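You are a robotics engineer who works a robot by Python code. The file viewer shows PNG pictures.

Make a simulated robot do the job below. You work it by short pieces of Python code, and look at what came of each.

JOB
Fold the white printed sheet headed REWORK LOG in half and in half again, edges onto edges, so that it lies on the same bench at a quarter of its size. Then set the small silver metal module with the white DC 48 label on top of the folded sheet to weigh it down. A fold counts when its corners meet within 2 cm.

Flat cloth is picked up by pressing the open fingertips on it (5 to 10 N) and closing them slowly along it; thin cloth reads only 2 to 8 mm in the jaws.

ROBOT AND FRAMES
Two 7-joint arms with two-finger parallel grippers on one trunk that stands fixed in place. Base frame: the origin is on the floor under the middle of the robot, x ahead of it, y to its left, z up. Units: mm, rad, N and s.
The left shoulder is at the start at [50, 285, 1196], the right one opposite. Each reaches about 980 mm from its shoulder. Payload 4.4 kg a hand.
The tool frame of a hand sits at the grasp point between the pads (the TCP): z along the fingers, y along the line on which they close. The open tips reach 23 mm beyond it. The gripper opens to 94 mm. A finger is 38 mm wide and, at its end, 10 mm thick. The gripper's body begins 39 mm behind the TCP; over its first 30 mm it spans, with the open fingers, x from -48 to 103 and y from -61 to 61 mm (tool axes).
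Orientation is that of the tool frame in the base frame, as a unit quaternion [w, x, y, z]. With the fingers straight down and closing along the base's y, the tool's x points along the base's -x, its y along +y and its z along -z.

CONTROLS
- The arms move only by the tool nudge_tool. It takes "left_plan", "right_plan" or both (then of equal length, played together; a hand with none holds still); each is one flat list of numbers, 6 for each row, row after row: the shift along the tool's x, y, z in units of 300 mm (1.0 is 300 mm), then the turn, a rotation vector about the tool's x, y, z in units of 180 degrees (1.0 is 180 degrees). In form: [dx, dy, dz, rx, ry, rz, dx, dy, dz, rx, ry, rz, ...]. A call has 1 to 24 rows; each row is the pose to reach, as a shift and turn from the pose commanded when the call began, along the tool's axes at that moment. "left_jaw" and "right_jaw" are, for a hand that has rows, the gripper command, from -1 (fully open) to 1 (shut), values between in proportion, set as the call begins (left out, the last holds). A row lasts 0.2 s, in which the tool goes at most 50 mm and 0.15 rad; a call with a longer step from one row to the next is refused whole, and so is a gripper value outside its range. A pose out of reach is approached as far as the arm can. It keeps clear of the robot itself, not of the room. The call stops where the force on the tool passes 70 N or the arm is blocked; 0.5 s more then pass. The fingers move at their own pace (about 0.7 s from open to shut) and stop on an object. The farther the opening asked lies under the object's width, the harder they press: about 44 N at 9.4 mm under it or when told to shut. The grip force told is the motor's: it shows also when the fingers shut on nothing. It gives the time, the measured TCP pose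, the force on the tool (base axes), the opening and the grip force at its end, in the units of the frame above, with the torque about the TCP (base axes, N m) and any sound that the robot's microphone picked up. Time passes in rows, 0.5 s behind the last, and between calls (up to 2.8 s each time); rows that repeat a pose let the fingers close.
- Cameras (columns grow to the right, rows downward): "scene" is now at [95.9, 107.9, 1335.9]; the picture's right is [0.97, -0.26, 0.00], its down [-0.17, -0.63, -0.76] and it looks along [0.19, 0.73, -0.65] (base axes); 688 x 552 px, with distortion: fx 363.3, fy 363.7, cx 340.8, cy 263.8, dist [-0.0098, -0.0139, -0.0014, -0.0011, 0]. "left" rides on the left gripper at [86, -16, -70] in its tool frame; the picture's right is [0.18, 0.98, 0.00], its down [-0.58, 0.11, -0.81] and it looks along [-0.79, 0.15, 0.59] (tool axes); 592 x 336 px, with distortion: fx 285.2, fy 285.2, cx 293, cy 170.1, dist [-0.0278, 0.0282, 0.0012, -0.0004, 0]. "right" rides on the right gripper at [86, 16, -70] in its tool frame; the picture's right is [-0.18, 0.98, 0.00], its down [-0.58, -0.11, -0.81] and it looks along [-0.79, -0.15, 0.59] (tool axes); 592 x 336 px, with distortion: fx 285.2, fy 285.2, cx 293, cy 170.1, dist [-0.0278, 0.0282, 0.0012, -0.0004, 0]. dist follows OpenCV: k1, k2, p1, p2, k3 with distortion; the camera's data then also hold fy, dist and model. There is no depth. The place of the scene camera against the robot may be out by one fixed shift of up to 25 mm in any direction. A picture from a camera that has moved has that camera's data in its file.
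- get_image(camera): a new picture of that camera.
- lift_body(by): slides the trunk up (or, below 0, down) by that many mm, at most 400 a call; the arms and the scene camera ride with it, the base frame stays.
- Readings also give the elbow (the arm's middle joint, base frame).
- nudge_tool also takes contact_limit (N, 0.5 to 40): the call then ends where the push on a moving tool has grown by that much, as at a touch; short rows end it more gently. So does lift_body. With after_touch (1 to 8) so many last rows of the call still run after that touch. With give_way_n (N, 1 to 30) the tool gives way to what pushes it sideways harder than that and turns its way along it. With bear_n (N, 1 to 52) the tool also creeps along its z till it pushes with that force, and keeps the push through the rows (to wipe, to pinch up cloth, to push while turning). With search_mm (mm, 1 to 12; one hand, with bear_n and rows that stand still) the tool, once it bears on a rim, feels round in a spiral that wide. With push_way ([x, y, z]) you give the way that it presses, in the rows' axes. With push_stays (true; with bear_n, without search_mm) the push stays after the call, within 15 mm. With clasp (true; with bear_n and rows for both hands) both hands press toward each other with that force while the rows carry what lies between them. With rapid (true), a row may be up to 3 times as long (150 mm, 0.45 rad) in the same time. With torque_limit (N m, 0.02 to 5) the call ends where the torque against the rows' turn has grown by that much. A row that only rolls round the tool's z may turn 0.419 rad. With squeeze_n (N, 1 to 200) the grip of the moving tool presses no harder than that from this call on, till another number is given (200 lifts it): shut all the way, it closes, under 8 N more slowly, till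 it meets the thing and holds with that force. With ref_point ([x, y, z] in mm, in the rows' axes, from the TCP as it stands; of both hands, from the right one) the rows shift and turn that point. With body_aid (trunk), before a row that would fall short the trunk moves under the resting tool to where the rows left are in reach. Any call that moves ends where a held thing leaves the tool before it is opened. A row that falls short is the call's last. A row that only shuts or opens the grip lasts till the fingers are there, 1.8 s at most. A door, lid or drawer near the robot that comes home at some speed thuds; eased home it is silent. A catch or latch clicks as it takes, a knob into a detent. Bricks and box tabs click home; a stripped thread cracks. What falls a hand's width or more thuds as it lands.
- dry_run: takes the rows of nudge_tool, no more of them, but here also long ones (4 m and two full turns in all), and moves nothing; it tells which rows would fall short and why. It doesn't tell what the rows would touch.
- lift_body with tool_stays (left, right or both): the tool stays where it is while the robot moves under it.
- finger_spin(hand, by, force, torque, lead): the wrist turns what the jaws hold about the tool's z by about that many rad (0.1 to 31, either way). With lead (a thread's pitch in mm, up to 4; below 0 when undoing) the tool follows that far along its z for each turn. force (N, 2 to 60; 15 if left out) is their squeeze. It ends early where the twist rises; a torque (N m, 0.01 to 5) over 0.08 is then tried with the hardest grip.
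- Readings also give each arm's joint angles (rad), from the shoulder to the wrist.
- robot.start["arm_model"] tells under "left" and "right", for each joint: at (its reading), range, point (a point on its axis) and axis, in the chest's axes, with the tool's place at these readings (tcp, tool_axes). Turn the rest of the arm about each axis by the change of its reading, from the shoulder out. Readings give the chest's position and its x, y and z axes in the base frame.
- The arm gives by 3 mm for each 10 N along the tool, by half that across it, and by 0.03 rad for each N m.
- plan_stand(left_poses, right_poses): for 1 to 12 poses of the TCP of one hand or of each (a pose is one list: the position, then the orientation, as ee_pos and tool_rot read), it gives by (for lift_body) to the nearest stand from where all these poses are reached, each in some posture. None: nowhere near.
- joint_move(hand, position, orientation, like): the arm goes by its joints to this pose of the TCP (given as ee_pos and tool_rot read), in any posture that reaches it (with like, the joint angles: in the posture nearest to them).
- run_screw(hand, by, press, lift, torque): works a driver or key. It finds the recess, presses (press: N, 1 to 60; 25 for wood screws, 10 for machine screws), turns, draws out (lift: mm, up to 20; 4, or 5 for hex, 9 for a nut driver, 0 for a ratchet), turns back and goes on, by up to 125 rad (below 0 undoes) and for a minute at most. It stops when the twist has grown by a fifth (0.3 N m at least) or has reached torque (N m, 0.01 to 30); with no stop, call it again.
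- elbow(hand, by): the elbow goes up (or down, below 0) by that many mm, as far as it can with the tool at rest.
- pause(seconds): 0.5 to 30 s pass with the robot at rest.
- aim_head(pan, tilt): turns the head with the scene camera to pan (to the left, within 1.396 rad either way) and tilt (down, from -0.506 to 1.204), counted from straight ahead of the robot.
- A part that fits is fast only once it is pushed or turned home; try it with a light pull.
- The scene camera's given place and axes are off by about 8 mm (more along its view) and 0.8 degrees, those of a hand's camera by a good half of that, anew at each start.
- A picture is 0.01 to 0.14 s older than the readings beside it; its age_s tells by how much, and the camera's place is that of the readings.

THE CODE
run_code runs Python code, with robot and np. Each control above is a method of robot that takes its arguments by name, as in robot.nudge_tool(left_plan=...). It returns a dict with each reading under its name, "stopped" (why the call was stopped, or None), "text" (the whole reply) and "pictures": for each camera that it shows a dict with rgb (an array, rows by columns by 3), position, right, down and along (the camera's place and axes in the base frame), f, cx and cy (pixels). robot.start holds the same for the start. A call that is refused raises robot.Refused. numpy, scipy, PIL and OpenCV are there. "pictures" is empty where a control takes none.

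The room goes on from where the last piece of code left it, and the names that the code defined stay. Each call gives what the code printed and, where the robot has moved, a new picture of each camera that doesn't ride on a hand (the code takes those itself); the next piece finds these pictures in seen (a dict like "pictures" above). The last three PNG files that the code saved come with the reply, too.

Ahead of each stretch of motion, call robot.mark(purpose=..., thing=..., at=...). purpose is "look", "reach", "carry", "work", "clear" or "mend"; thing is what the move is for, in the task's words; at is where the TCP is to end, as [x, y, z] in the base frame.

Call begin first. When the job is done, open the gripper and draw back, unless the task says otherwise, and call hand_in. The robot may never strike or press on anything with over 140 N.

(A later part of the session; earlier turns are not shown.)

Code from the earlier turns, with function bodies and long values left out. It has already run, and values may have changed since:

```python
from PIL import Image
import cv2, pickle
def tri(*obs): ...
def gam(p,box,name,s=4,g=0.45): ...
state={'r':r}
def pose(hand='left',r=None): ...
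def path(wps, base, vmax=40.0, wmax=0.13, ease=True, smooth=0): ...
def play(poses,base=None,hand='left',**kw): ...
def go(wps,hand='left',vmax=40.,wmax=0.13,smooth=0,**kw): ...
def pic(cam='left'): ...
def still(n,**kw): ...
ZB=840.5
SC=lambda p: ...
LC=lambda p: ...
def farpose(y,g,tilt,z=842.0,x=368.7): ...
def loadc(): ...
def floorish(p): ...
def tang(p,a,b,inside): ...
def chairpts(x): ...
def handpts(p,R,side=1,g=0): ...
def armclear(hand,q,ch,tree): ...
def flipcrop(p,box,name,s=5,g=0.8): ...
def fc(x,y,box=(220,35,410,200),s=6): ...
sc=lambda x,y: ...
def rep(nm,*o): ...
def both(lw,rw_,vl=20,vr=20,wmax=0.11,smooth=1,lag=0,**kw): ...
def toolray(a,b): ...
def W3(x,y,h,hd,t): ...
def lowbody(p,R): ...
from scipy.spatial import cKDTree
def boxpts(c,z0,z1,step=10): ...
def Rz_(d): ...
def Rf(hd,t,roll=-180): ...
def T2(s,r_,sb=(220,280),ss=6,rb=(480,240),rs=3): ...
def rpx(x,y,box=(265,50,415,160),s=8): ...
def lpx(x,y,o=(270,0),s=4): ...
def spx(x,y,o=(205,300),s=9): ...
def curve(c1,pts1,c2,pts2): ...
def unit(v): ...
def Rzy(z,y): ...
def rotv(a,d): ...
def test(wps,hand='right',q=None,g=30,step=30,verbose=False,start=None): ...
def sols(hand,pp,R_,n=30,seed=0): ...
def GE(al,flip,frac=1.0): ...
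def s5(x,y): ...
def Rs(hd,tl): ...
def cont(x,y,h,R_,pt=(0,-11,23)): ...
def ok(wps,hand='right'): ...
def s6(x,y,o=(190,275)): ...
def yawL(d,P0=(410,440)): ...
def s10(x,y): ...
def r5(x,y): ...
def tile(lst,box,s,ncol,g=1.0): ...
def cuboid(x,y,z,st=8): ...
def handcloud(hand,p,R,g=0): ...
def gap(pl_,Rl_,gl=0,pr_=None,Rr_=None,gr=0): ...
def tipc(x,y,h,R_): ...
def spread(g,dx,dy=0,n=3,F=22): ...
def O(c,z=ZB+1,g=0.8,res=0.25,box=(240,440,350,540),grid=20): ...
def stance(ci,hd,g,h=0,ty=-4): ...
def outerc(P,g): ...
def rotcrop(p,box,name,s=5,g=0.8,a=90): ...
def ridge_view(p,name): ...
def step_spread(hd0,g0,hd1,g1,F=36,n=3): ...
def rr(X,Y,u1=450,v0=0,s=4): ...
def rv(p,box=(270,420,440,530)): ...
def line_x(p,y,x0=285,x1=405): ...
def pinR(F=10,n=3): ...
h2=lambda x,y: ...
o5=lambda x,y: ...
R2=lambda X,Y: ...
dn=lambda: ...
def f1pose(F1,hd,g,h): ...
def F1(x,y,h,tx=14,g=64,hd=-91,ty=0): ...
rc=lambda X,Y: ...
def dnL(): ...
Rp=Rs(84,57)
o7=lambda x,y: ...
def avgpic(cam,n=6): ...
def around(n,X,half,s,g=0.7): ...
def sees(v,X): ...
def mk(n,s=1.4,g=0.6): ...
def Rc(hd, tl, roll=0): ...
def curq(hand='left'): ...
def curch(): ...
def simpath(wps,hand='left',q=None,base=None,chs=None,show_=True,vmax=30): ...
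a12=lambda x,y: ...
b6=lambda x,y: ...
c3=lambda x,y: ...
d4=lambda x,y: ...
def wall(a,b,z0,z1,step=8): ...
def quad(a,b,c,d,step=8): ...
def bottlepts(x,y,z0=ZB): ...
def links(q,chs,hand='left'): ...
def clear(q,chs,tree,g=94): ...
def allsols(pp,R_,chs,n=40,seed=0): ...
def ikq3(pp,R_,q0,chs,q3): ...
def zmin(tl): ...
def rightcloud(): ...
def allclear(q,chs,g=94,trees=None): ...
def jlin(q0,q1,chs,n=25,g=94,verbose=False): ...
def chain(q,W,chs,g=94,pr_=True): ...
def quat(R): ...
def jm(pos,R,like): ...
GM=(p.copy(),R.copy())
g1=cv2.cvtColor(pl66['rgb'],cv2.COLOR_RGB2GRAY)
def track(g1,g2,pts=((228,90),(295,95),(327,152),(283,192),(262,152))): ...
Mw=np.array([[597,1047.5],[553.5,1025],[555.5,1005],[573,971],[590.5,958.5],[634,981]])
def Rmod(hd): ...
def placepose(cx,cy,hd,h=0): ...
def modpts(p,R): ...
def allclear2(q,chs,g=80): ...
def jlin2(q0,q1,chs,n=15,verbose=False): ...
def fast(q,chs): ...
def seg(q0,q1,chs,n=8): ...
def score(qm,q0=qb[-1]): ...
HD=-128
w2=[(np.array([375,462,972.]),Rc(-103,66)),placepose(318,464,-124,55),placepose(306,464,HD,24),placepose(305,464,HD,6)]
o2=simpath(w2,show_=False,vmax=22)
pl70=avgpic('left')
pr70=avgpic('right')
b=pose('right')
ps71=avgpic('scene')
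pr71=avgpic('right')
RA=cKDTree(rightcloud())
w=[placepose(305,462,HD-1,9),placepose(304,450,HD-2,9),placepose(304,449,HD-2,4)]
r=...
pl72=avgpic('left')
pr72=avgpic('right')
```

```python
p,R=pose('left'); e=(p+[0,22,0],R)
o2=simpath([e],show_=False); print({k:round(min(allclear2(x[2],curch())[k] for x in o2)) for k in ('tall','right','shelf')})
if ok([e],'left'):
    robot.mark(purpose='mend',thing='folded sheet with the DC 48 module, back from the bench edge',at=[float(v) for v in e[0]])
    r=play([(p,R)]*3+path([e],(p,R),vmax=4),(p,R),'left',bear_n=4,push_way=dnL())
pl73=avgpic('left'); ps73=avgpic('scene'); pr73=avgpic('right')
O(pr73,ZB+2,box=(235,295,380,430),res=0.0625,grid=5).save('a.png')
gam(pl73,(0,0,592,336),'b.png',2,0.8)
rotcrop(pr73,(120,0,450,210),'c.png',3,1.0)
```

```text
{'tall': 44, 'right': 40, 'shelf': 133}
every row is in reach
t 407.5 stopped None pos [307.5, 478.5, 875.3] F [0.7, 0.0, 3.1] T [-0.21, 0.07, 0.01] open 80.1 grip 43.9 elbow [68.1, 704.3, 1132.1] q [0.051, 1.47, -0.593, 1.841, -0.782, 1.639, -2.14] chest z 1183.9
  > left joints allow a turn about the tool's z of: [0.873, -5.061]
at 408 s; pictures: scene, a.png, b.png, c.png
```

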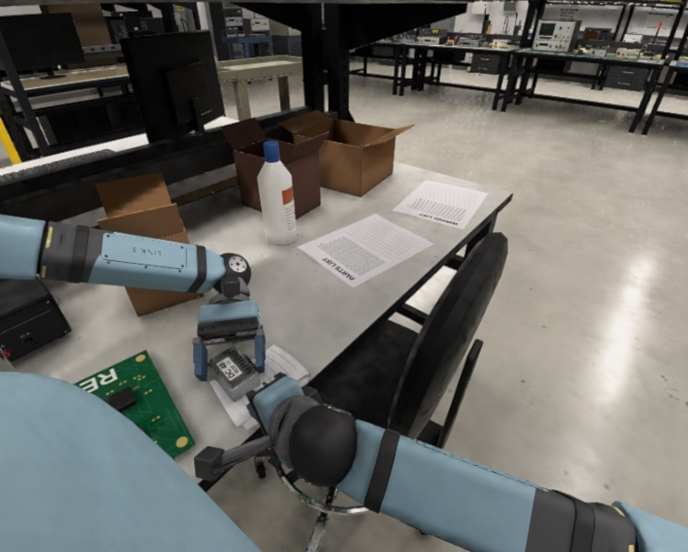

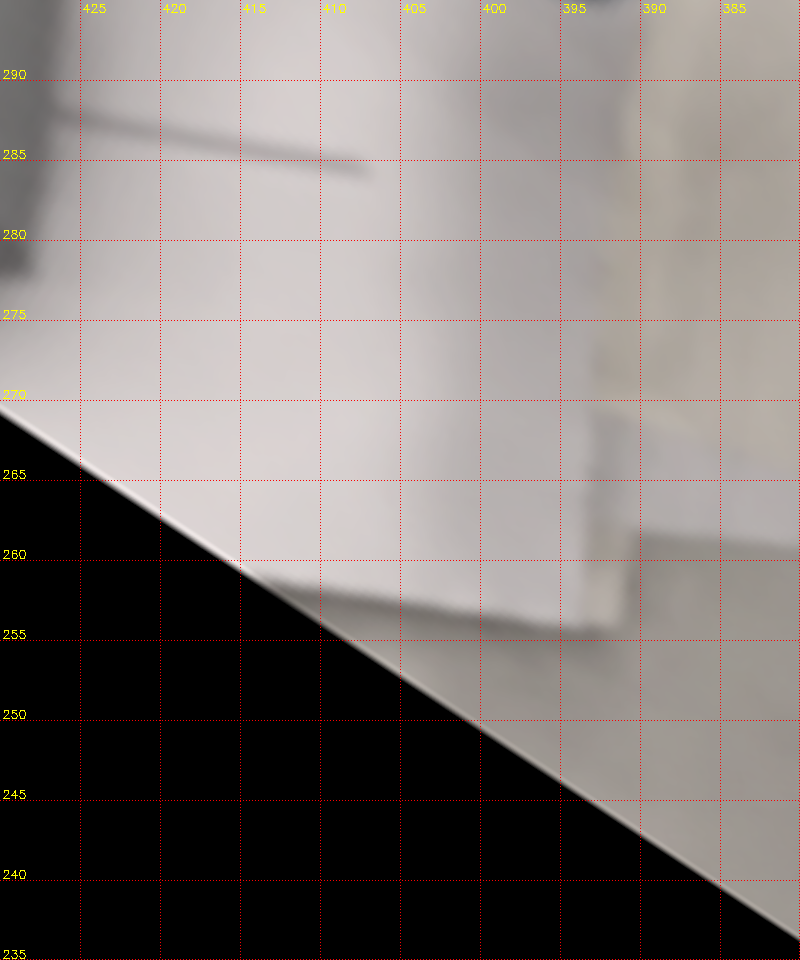

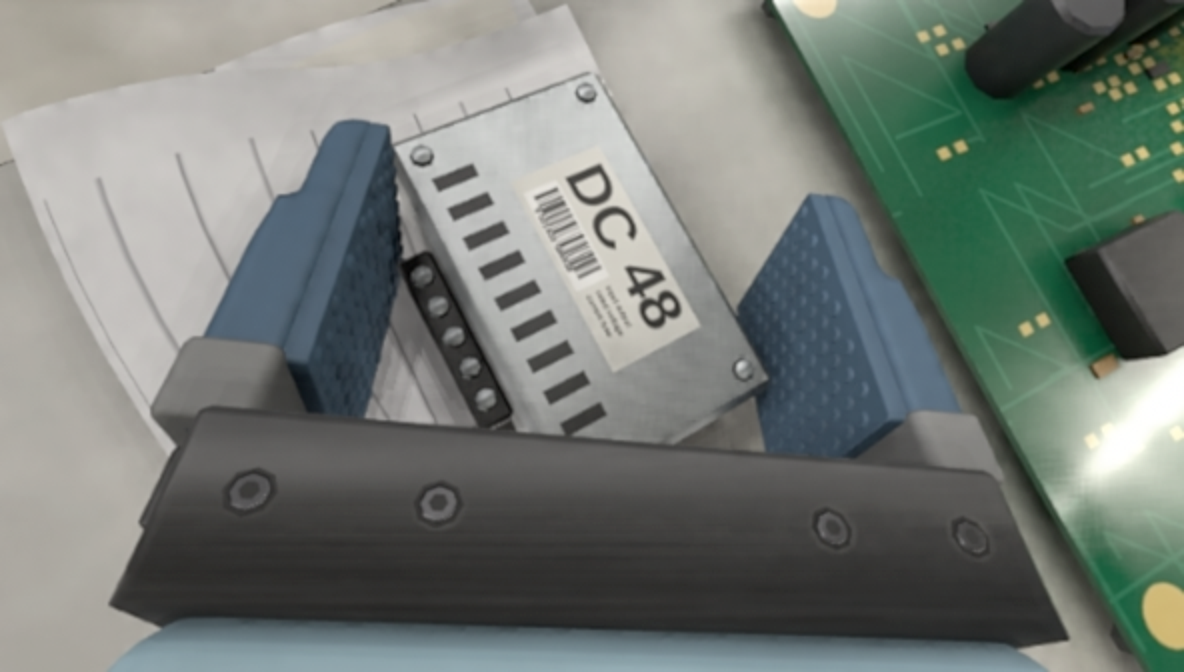

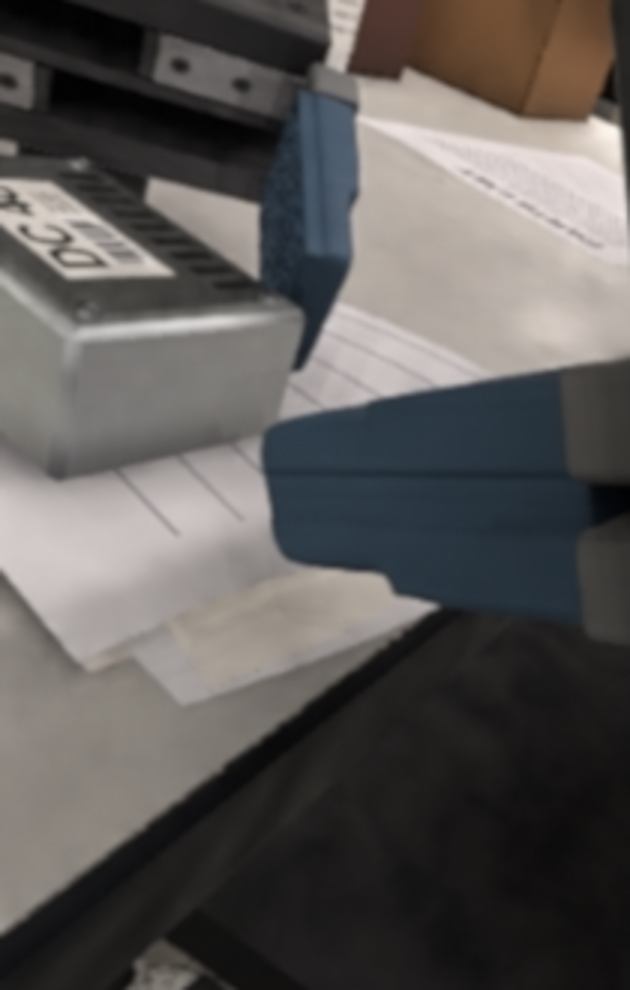

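```python
p,R=pose('left'); print('module corner heights',[round(float((p+R@(GM[1].T@(np.r_[a,ZB]-GM[0])))[2]-ZB),1) for a in Mw[[0,1,4,5]]])
lw=[(p+[0,0,22],R)]
rw=[cont(340,382,28,Rp),cont(366,389,22,Rp),cont(367,390,2,Rp)]
def cl2(a,b_): 
    t=cKDTree(handcloud('right',*b_,0)); return round(t.query(modpts(*a))[0].min(),1),round(t.query(handcloud('left',*a,94))[0].min(),1)
print([cl2(lw[0],b_) for b_ in rw+[cont(367,408,0,Rp)]],cl2(placepose(303,460,-130,0),cont(367,408,0,Rp)),cl2(placepose(303,460,-130,15),cont(367,408,0,Rp)))
if ok(rw+[cont(367,409,0,Rp)]):
    robot.mark(purpose='mend',thing='folded sheet, back from the bench edge',at=[float(v) for v in cont(367,408,0,Rp)[0]])
    r=both(lw,rw,vl=8,vr=16)
    b=pose('right'); e=(b[0]+[0,19,0],b[1])
    r=play([b]*4+path([e],b,vmax=4),b,'right',bear_n=7,push_way=dn(),push_stays=True)
pl74=avgpic('left'); ps74=avgpic('scene'); pr74=avgpic('right')
O(SC(ps74),ZB+2,box=(230,420,360,530)).save('a.png')
gam(pl74,(0,0,592,336),'b.png',2,0.8)
rotcrop(pr74,(120,0,450,210),'c.png',3,1.0)
```

```text
module corner heights [2.3, 2.2, 2.0, 2.1]
[(np.float64(33.5), np.float64(29.4)), (np.float64(37.2), np.float64(25.3)), (np.float64(37.4), np.float64(29.6)), (np.float64(27.8), np.float64(15.9))] (np.float64(21.5), np.float64(3.9)) (np.float64(21.5), np.float64(6.0))
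every row is in reach
t 409.7 stopped None pos [307.9, 477.5, 896.8] F [0.0, 0.6, -1.1] T [0.0, -0.01, 0.01] open 80.1 grip 43.7 elbow [69.2, 704.3, 1151.4] q [0.052, 1.52, -0.583, 1.878, -0.744, 1.63, -2.131] chest z 1183.9
  > left joints allow a turn about the tool's z of: [0.873, -5.061]
  > right joints allow a turn about the tool's z of: [1.047, -2.793]
R [366.5, 377.9, 863.3] [0.1, -0.4, 0.0] 0.0
t 411.9 stopped None pos [367.0, 393.9, 861.5] F [-0.8, -1.8, 7.6] T [0.05, 0.09, 0.03] open 0.0 grip 34.2 elbow [395.5, -136.3, 996.0] q [1.084, -0.316, -1.735, 1.347, -2.457, 0.529, -1.042] chest z 1183.8
  > right joints allow a turn about the tool's z of: [0.698, -2.618]
at 412 s; pictures: scene, a.png, b.png, c.png
```

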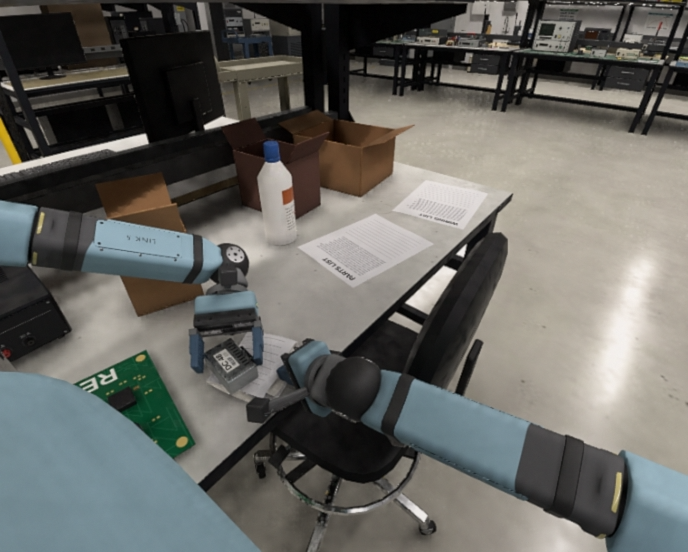

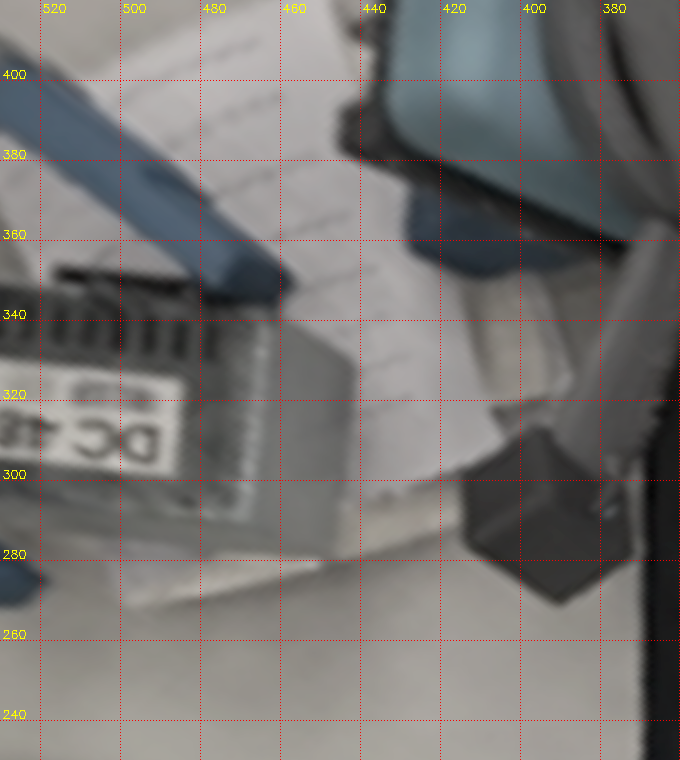

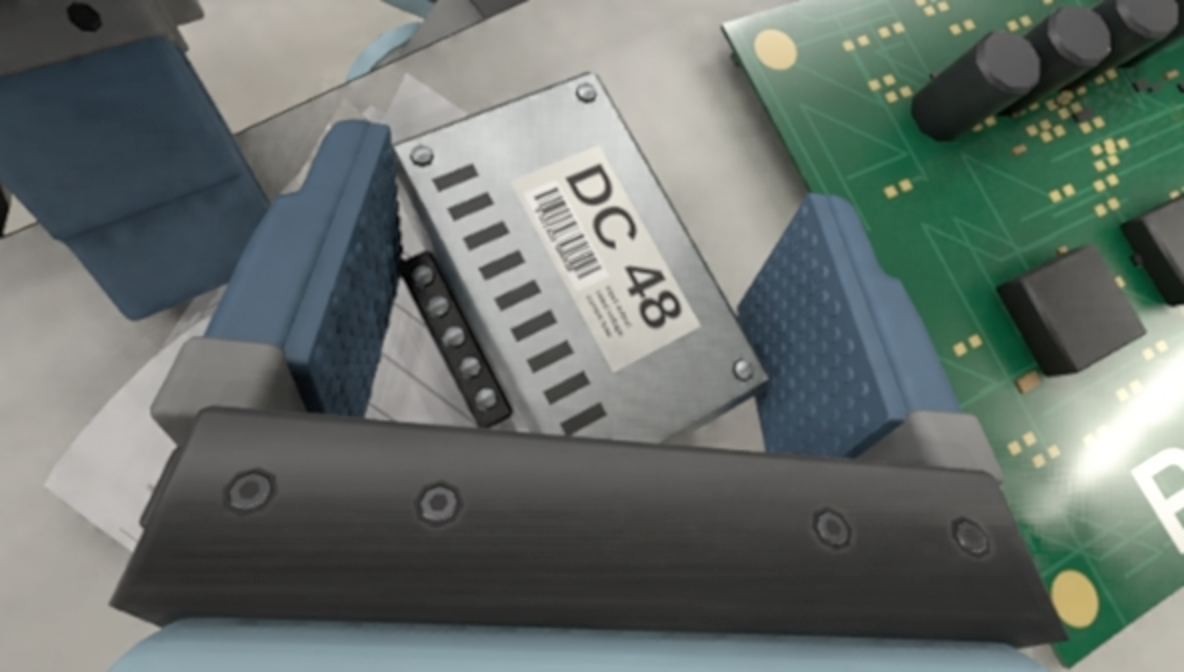

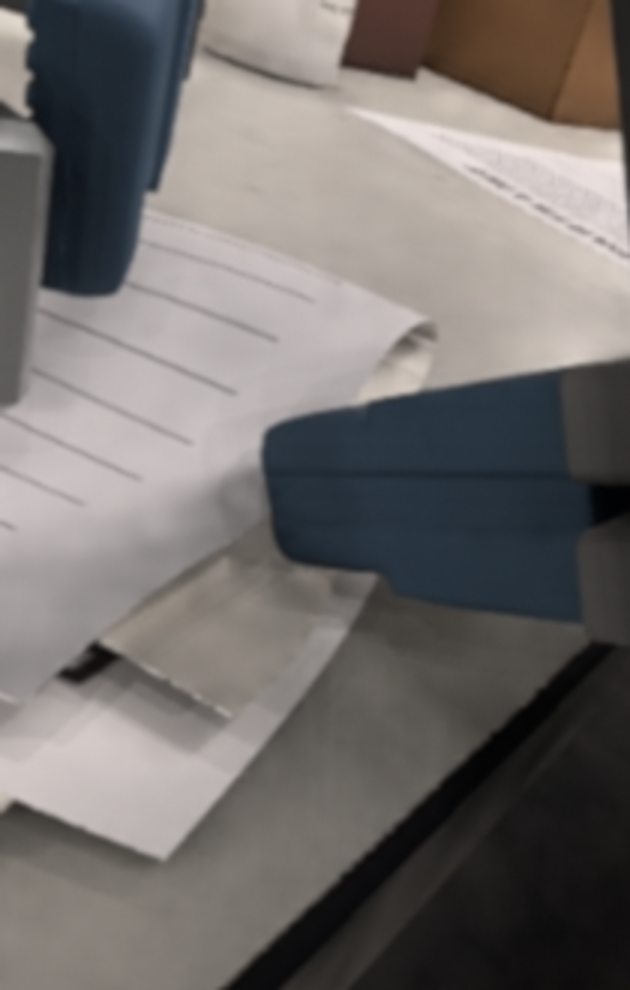

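```python
O(pr74,ZB+2,box=(280,460,360,520),res=0.2,grid=10).save('a.png')
O(SC(ps74),ZB+2,box=(250,470,360,560),res=0.25).save('b.png')
rotcrop(pr74,(120,0,450,210),'c.png',4,1.0)
print(pr74['position'],LC(pl74)['position'])
```

```text
[277.  351.7 911.3] [ 339.2  488.6 1001. ]
at 412 s; pictures: a.png, b.png, c.png
```

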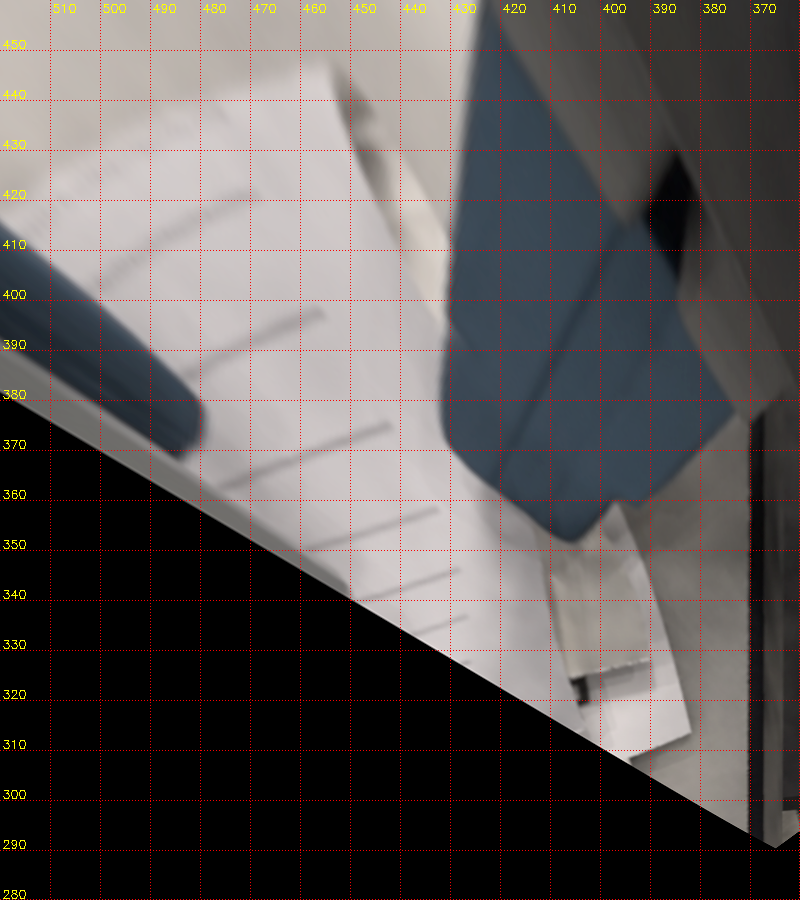

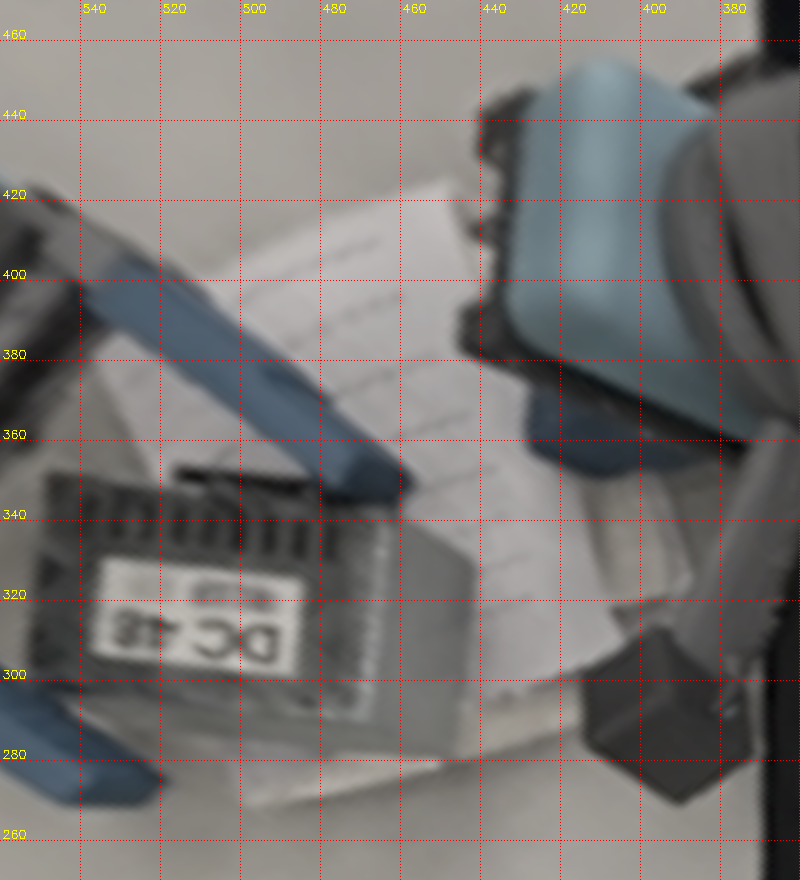

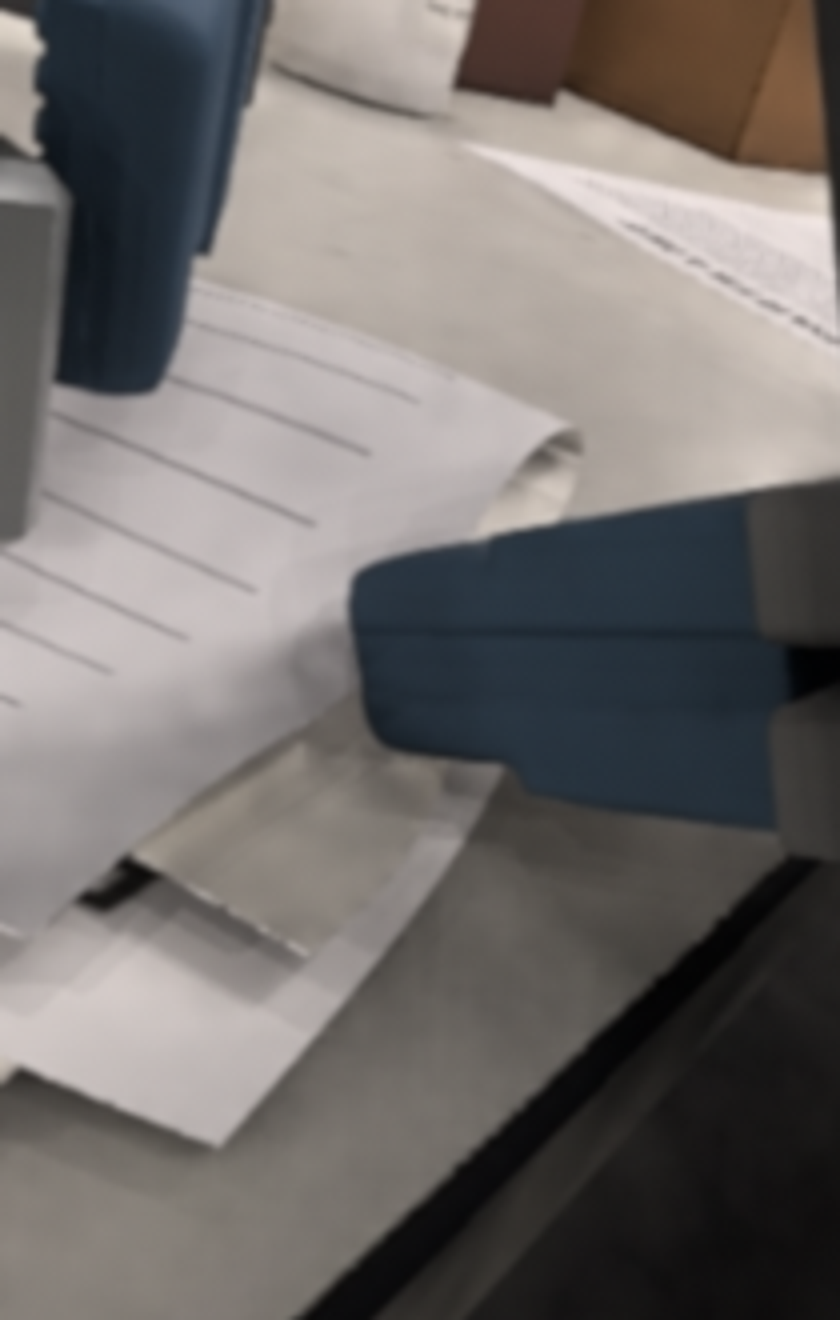

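```python
L=LC(pl74); S=SC(ps74); r4=lambda X,Y:(450-Y/4-.5,X/4-.5)
gam(pl74,(150,20,260,90),'a.png',10,1.0)
print('Atop',tri((L,*h2(409,73)),(pr74,*r4(22,937))))
print('Btop',tri((L,*h2(346,102)),(pr74,*r4(305,953))))
print('Bp',tri((L,*h2(373,104)),(pr74,*r4(220,1145))))
print('top hinge end',tri((L,*h2(45,487)),(pr74,*r4(580,432))))
gam(ps74,(190,320,320,430),'b.png',8,1.0)
```

```text
Atop (array([301.8, 391. , 860.6]), [array([-5.5, -0.5]), array([ -2.4, -16.3])])
Btop (array([318.4, 385.5, 852.9]), [array([-4.3, -1.1]), array([-1.9, -9. ])])
Bp (array([311. , 382.9, 843.1]), [array([-4.7, -0.8]), array([ -2.9, -11.5])])
top hinge end (array([420.5, 437.8, 852.1]), [array([-3.2, -0.3]), array([-0.4, -1.7])])
at 412 s; pictures: a.png, b.png
```

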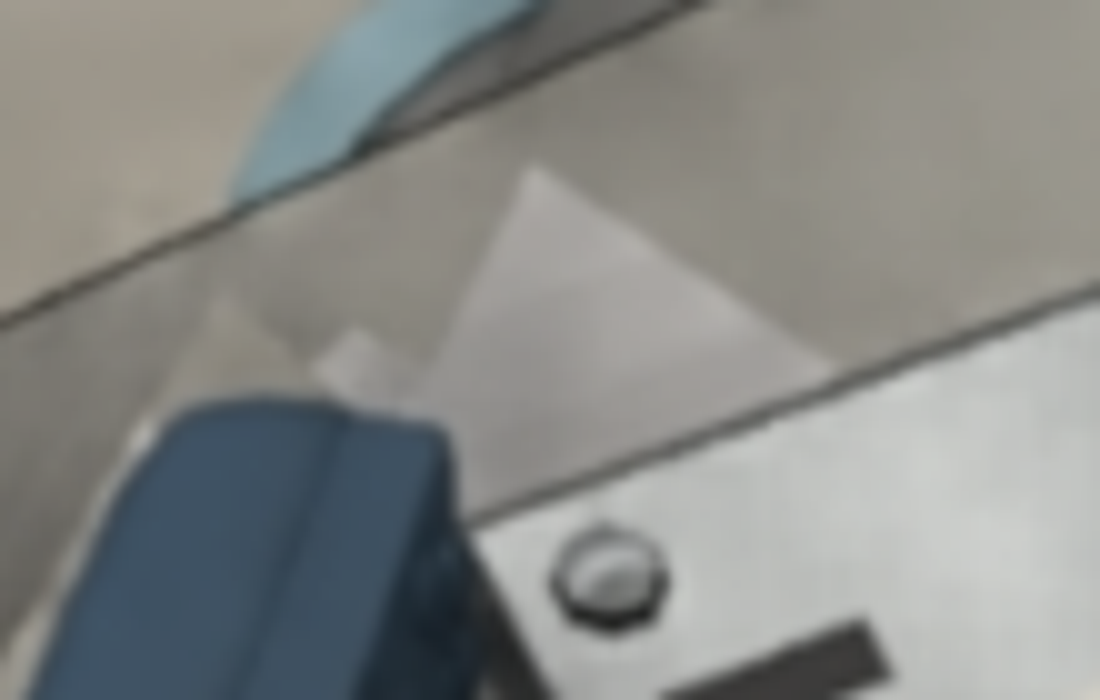

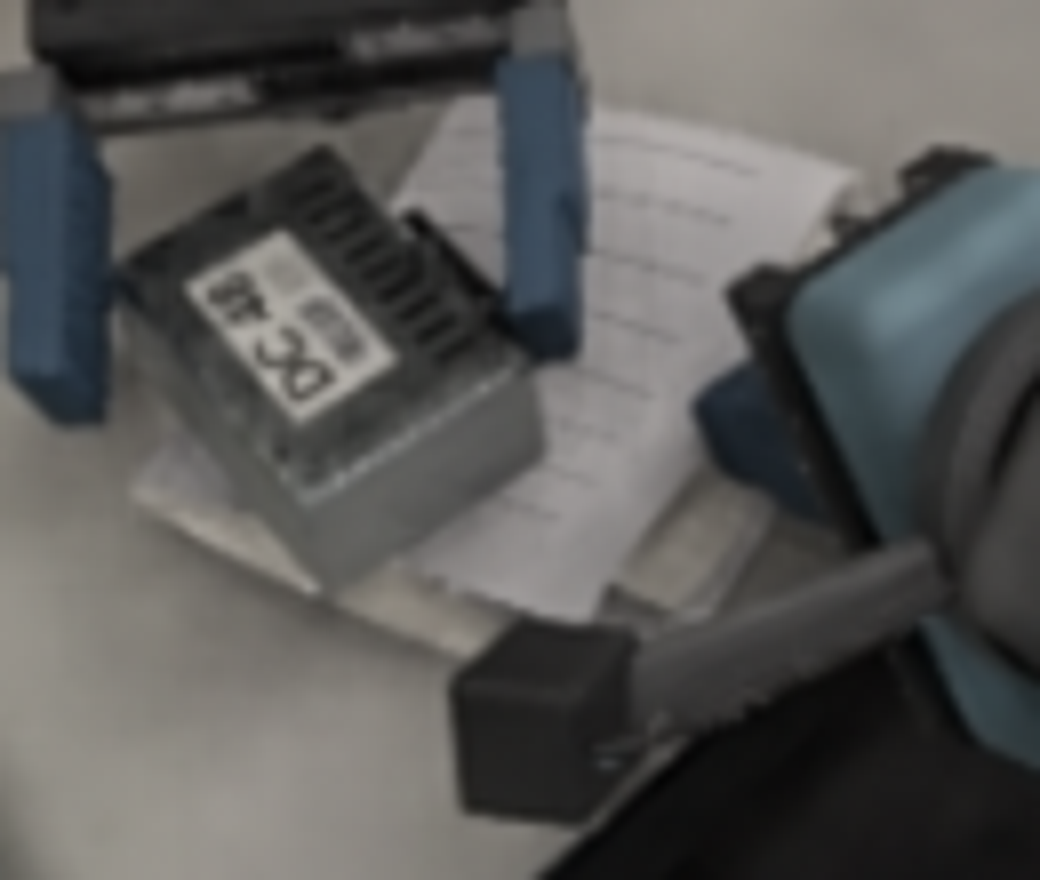

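```python
RA=cKDTree(rightcloud()); HD=-99
w=[placepose(312,464,-122,31),placepose(329,460,HD,31),placepose(329,460,HD,7)]
o2=simpath(w,show_=False,vmax=10)
print({k:round(min(allclear2(x[2],curch())[k] for x in o2)) for k in ('tall','right','shelf')}, RA.query(handcloud('left',*placepose(329,460,HD,0),94))[0].min())
if ok(w,'left'):
    robot.mark(purpose='carry',thing='DC 48 module',at=[float(v) for v in placepose(329,460,HD,0)[0]])
    r=go(w,'left',vmax=10,wmax=0.08,smooth=1)
    p,R=pose('left')
    r=play(path([(p+[0,0,-9],R)],(p,R),vmax=1.2,ease=False),(p,R),'left',contact_limit=3.5)
pl75=avgpic('left'); ps75=avgpic('scene'); pr75=avgpic('right')
O(pr75,ZB+2,box=(280,460,360,520),res=0.2,grid=10).save('a.png')
gam(pl75,(0,0,592,336),'b.png',2,0.8)
rotcrop(pr75,(120,0,450,210),'c.png',3,1.0)
```

```text
{'tall': 33, 'right': 6, 'shelf': 50} 22.552277268429403
every row is in reach
t 414.6 stopped None pos [329.1, 469.4, 879.1] F [-0.2, -1.0, -0.5] T [0.02, -0.01, -0.03] open 80.1 grip 43.6 elbow [66.2, 703.0, 1207.4] q [-0.01, 1.66, -0.714, 1.902, -0.38, 1.155, -2.19] chest z 1183.9
  > left joints allow a turn about the tool's z of: [0.698, -6.109]
t 416.5 stopped stopped in row 7 (left hand): the force on the tool changed by as much as was asked; the commanded pose now lies on the row's line, as far along as the tool got pos [328.8, 469.4, 874.7] F [0.8, 0.3, 0.2] T [-0.01, -0.04, -0.01] open 80.1 grip 43.6 elbow [64.3, 705.5, 1207.2] q [-0.012, 1.651, -0.714, 1.897, -0.387, 1.155, -2.192] chest z 1183.8
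  > left joints allow a turn about the tool's z of: [0.698, -6.109]
  > stopped in row 7 (left hand): the force on the tool changed by as much as was asked; the commanded pose now lies on the row's line, as far along as the tool got
at 416 s; pictures: scene, a.png, b.png, c.png
```

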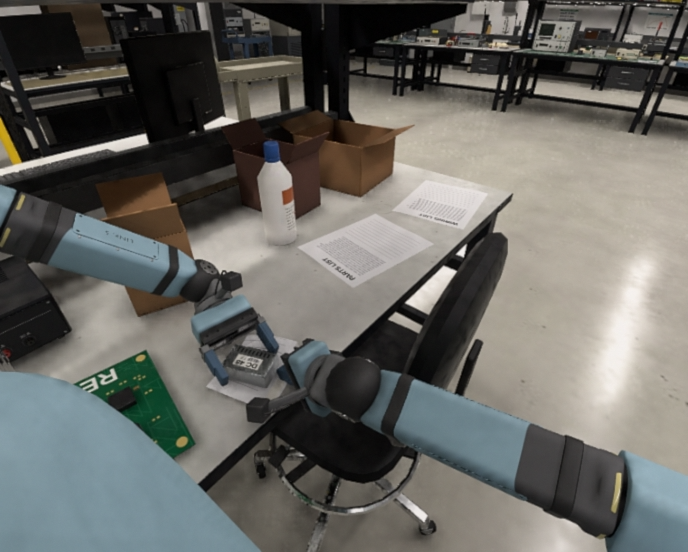

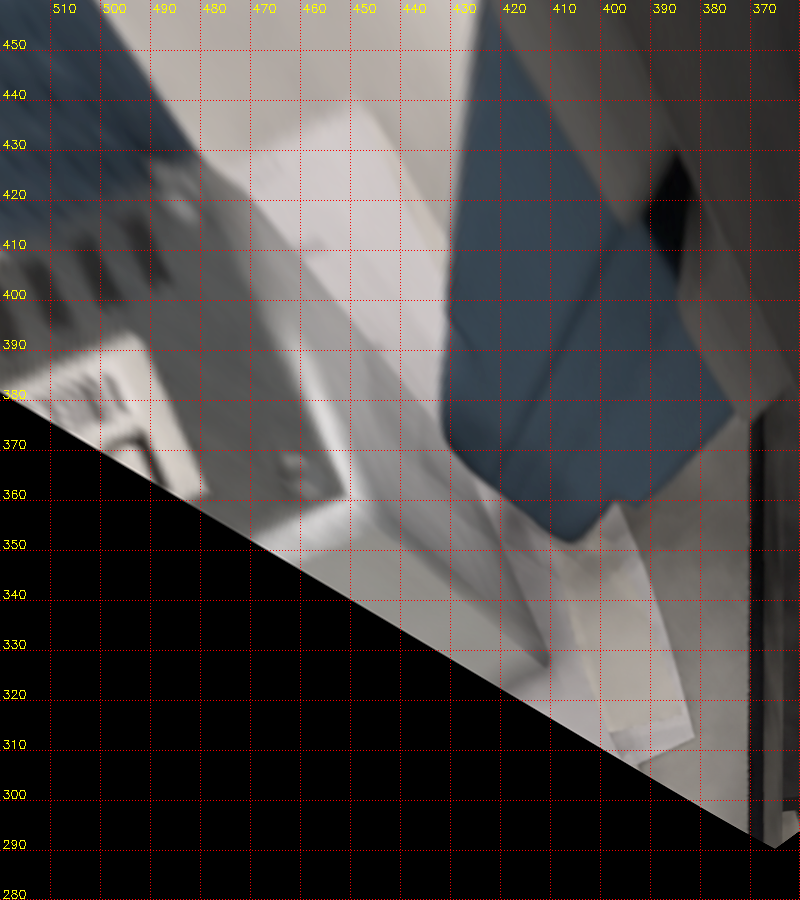

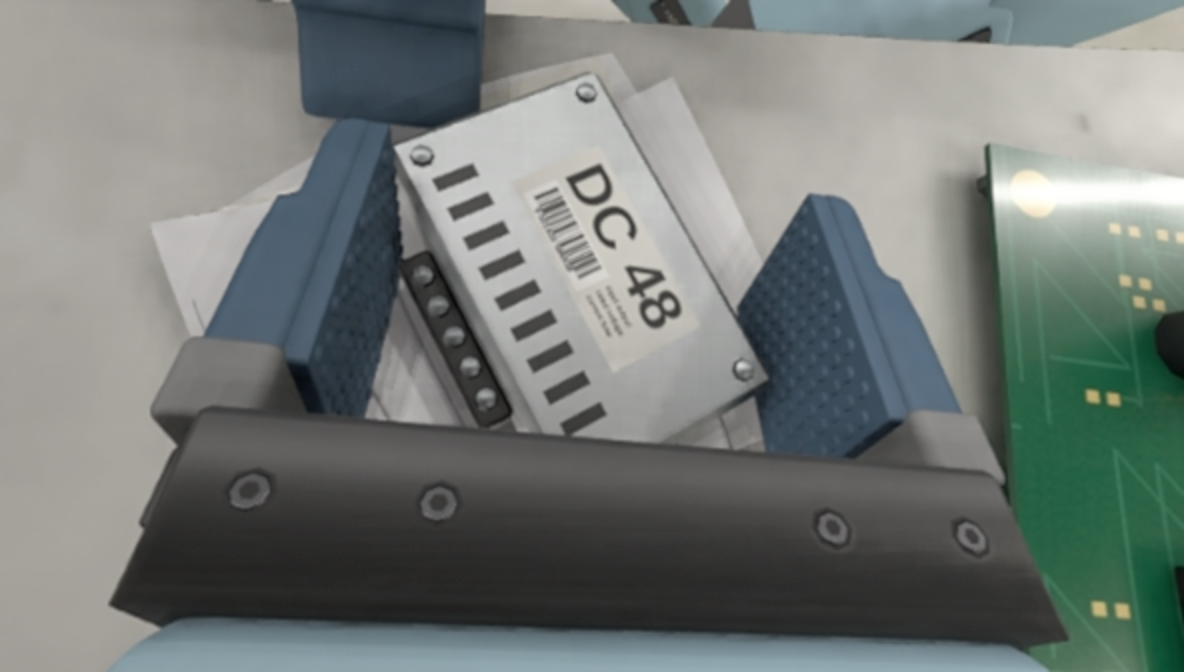

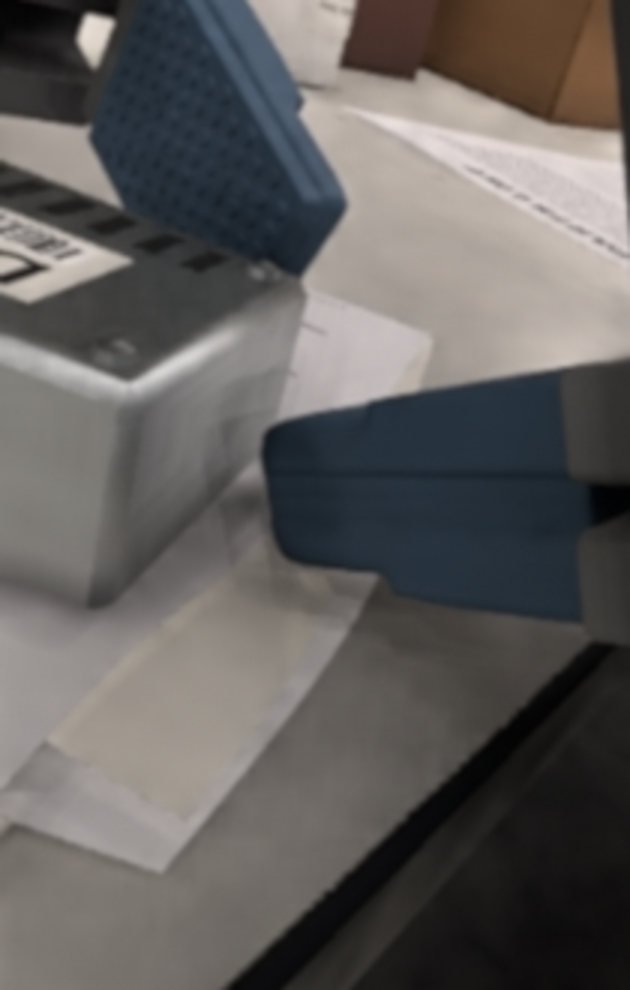

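```python
print(pose('left'));print(pose('right'))
print(state['r']['text'])
```

```text
(array([328.8, 469.4, 874.7]), array([[-0.1, -1. , -0.1],
       [-0.4,  0.2, -0.9],
       [ 0.9,  0. , -0.4]]))
(array([366.9, 394. , 861.5]), array([[-1. ,  0.1,  0.1],
       [ 0.1,  0.5,  0.8],
       [ 0. ,  0.8, -0.5]]))
time_s: 416.5
left_ee_pos: [328.8, 469.4, 874.7]
left_tool_rot: [-0.416, -0.544, 0.638, -0.353]
left_force: [0.8, 0.3, 0.2]
left_torque: [-0.01, -0.04, -0.01]
left_opening: 80.1
left_finger_force: 43.6
left_joint angles: [-0.012, 1.651, -0.714, 1.897, -0.387, 1.155, -2.192]
left_elbow: [64.3, 705.5, 1207.2]
right_ee_pos: [366.9, 394.0, 861.5]
right_tool_rot: [0.023, 0.047, 0.876, 0.479]
right_force: [1.0, -1.1, 6.9]
right_still pressing with: 7
right_torque: [0.08, 0.03, 0.0]
right_opening: 0.0
right_finger_force: 34.5
right_joint angles: [1.082, -0.316, -1.735, 1.347, -2.461, 0.529, -1.042]
right_elbow: [395.5, -136.3, 996.0]
left joints allow a turn about the tool's z of: [0.698, -6.109]
trunk travel left (down, up): [-264.0, 300.0]
chest position: [-0.1, -0.3, 1183.8]
chest axes: [[1.0, 0.0, 0.0005], [0.0, 1.0, 0.0006], [-0.0005, -0.0006, 1.0]]
head pan, tilt: [0.698, 0.62]
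stopped in row 7 (left hand): the force on the tool changed by as much as was asked; the commanded pose now lies on the row's line, as far along as the tool got
at 416 s; pictures: none, as the robot has not moved
```

```python
pL,RL=pose('left')
robot.mark(purpose='clear',thing='small silver metal module (DC 48)',at=[float(pL[0]),float(pL[1]),float(pL[2]+70)])
r=still(1,left_jaw=-1.0)
print('R',r['right_force'],r['right_ee_pos'])
pl76=pic('left'); pr76=pic('right'); ps76=pic('scene')
Image.fromarray(pl76['rgb']).resize((1184,672),Image.LANCZOS).save('a.png')
Image.fromarray(pr76['rgb']).resize((1184,672),Image.LANCZOS).save('b.png')
RA=cKDTree(rightcloud())
for p,R,q,e,pts in simpath([(pL+[0,0,70],RL)],show_=False):
    print(p.round(),round(e,1),pts[3].round(),{k:round(v) for k,v in allclear(q,curch(),94).items()})
```

```text
t 417.0 stopped None pos [330.7, 469.9, 874.3] F [0.1, -0.4, 0.4] T [0.02, -0.04, 0.0] open 94.1 grip 0.1 elbow [63.3, 704.7, 1207.2] q [-0.01, 1.649, -0.714, 1.895, -0.389, 1.155, -2.19] chest z 1183.8
  > left joints allow a turn about the tool's z of: [0.698, -6.109]
R [0.4, -0.7, 7.3] [366.9, 394.0, 861.5]
[330. 470. 898.] 0.0 [  65.  703. 1227.] {'tall': 34, 'red': 360, 'bottle': 231, 'right': 32, 'chair': 192, 'shelf': 52, 'bench': 29}
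[329. 470. 921.] 0.0 [  63.  700. 1250.] {'tall': 34, 'red': 357, 'bottle': 232, 'right': 43, 'chair': 195, 'shelf': 29, 'bench': 53}
[329. 469. 945.] 0.0 [  60.  696. 1272.] {'tall': 34, 'red': 353, 'bottle': 232, 'right': 49, 'chair': 200, 'shelf': 8, 'bench': 76}
at 417 s; pictures: scene, a.png, b.png
```

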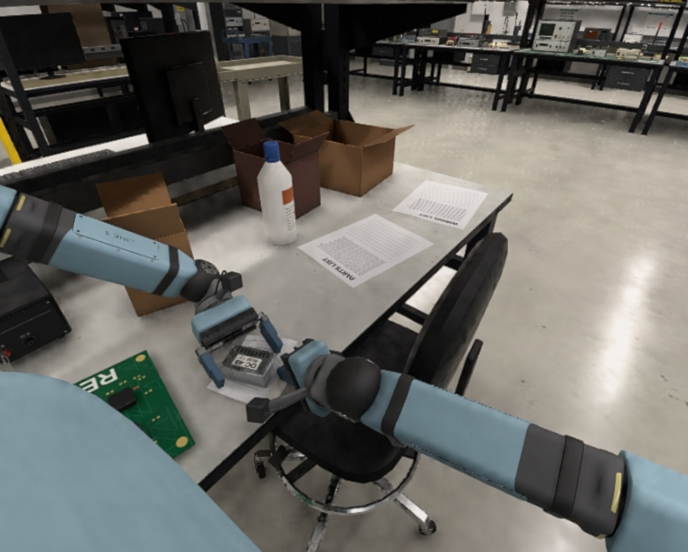

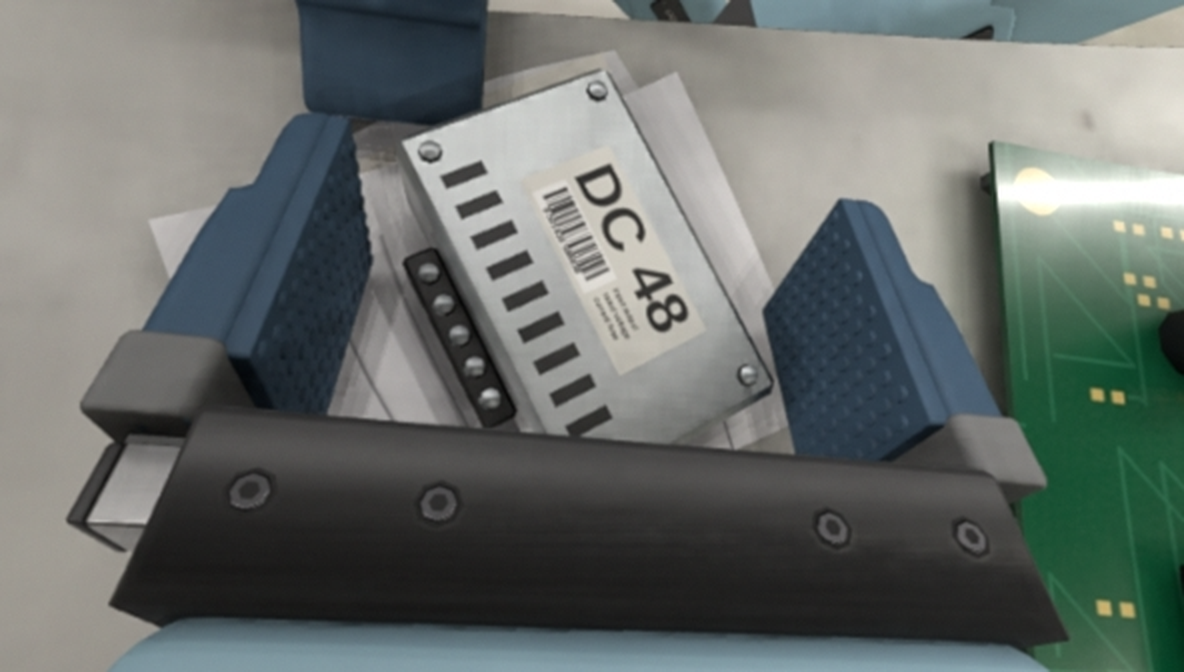

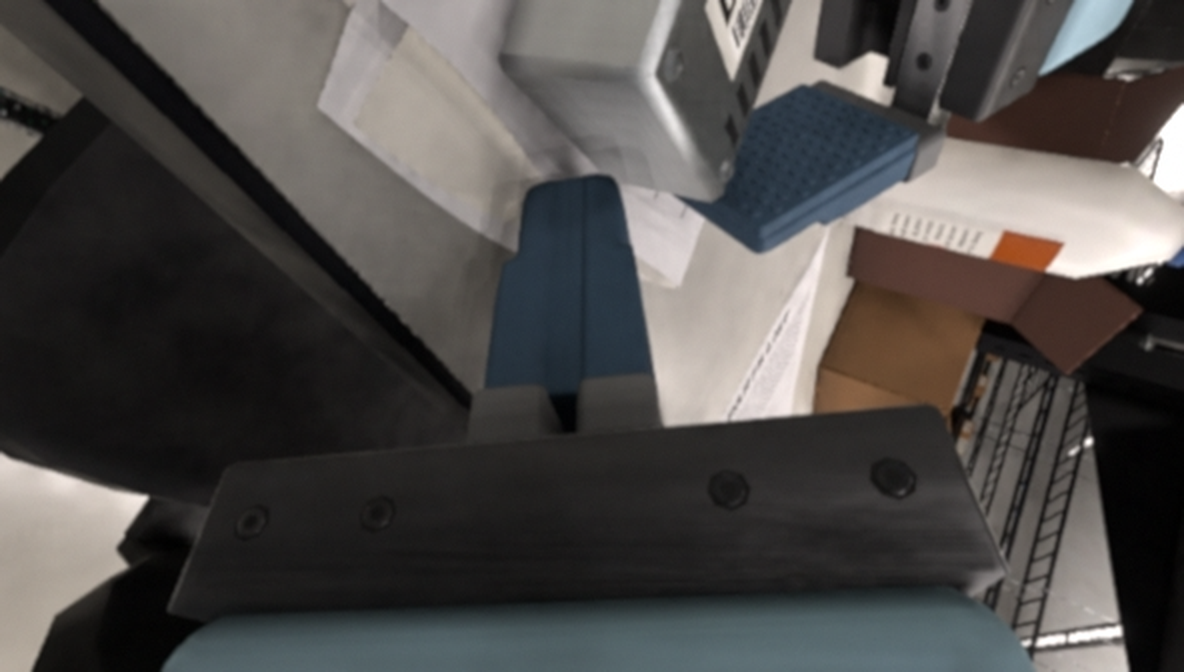

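```python
pL,RL=pose('left')
W=[(pL+[0,-1,46],RL)]
robot.mark(purpose='clear',thing='small silver metal module (DC 48)',at=[float(v) for v in W[-1][0]])
if ok(W,'left'):
    r=go(W,'left',vmax=16)
    print('R',r['right_force'],r['right_ee_pos'])
    print({k:round(v) for k,v in allclear(curq(),curch(),94).items()})
pl77=pic('left'); pr77=pic('right')
Image.fromarray(pl77['rgb']).resize((1184,672),Image.LANCZOS).save('a.png')
O(pl77,ZB+2,box=(240,450,350,560)).save('b.png')
```

```text
every row is in reach
t 418.5 stopped None pos [328.3, 469.1, 921.3] F [0.5, 0.5, -0.5] T [0.02, -0.02, 0.01] open 94.1 grip 0.0 elbow [65.6, 699.2, 1249.4] q [0.024, 1.759, -0.723, 1.96, -0.304, 1.164, -2.197] chest z 1183.8
  > left joints allow a turn about the tool's z of: [0.873, -6.109]
R [0.3, -1.7, 6.8] [366.9, 394.1, 861.5]
{'tall': 34, 'red': 357, 'bottle': 232, 'right': 43, 'chair': 195, 'shelf': 30, 'bench': 52}
at 418 s; pictures: scene, a.png, b.png
```

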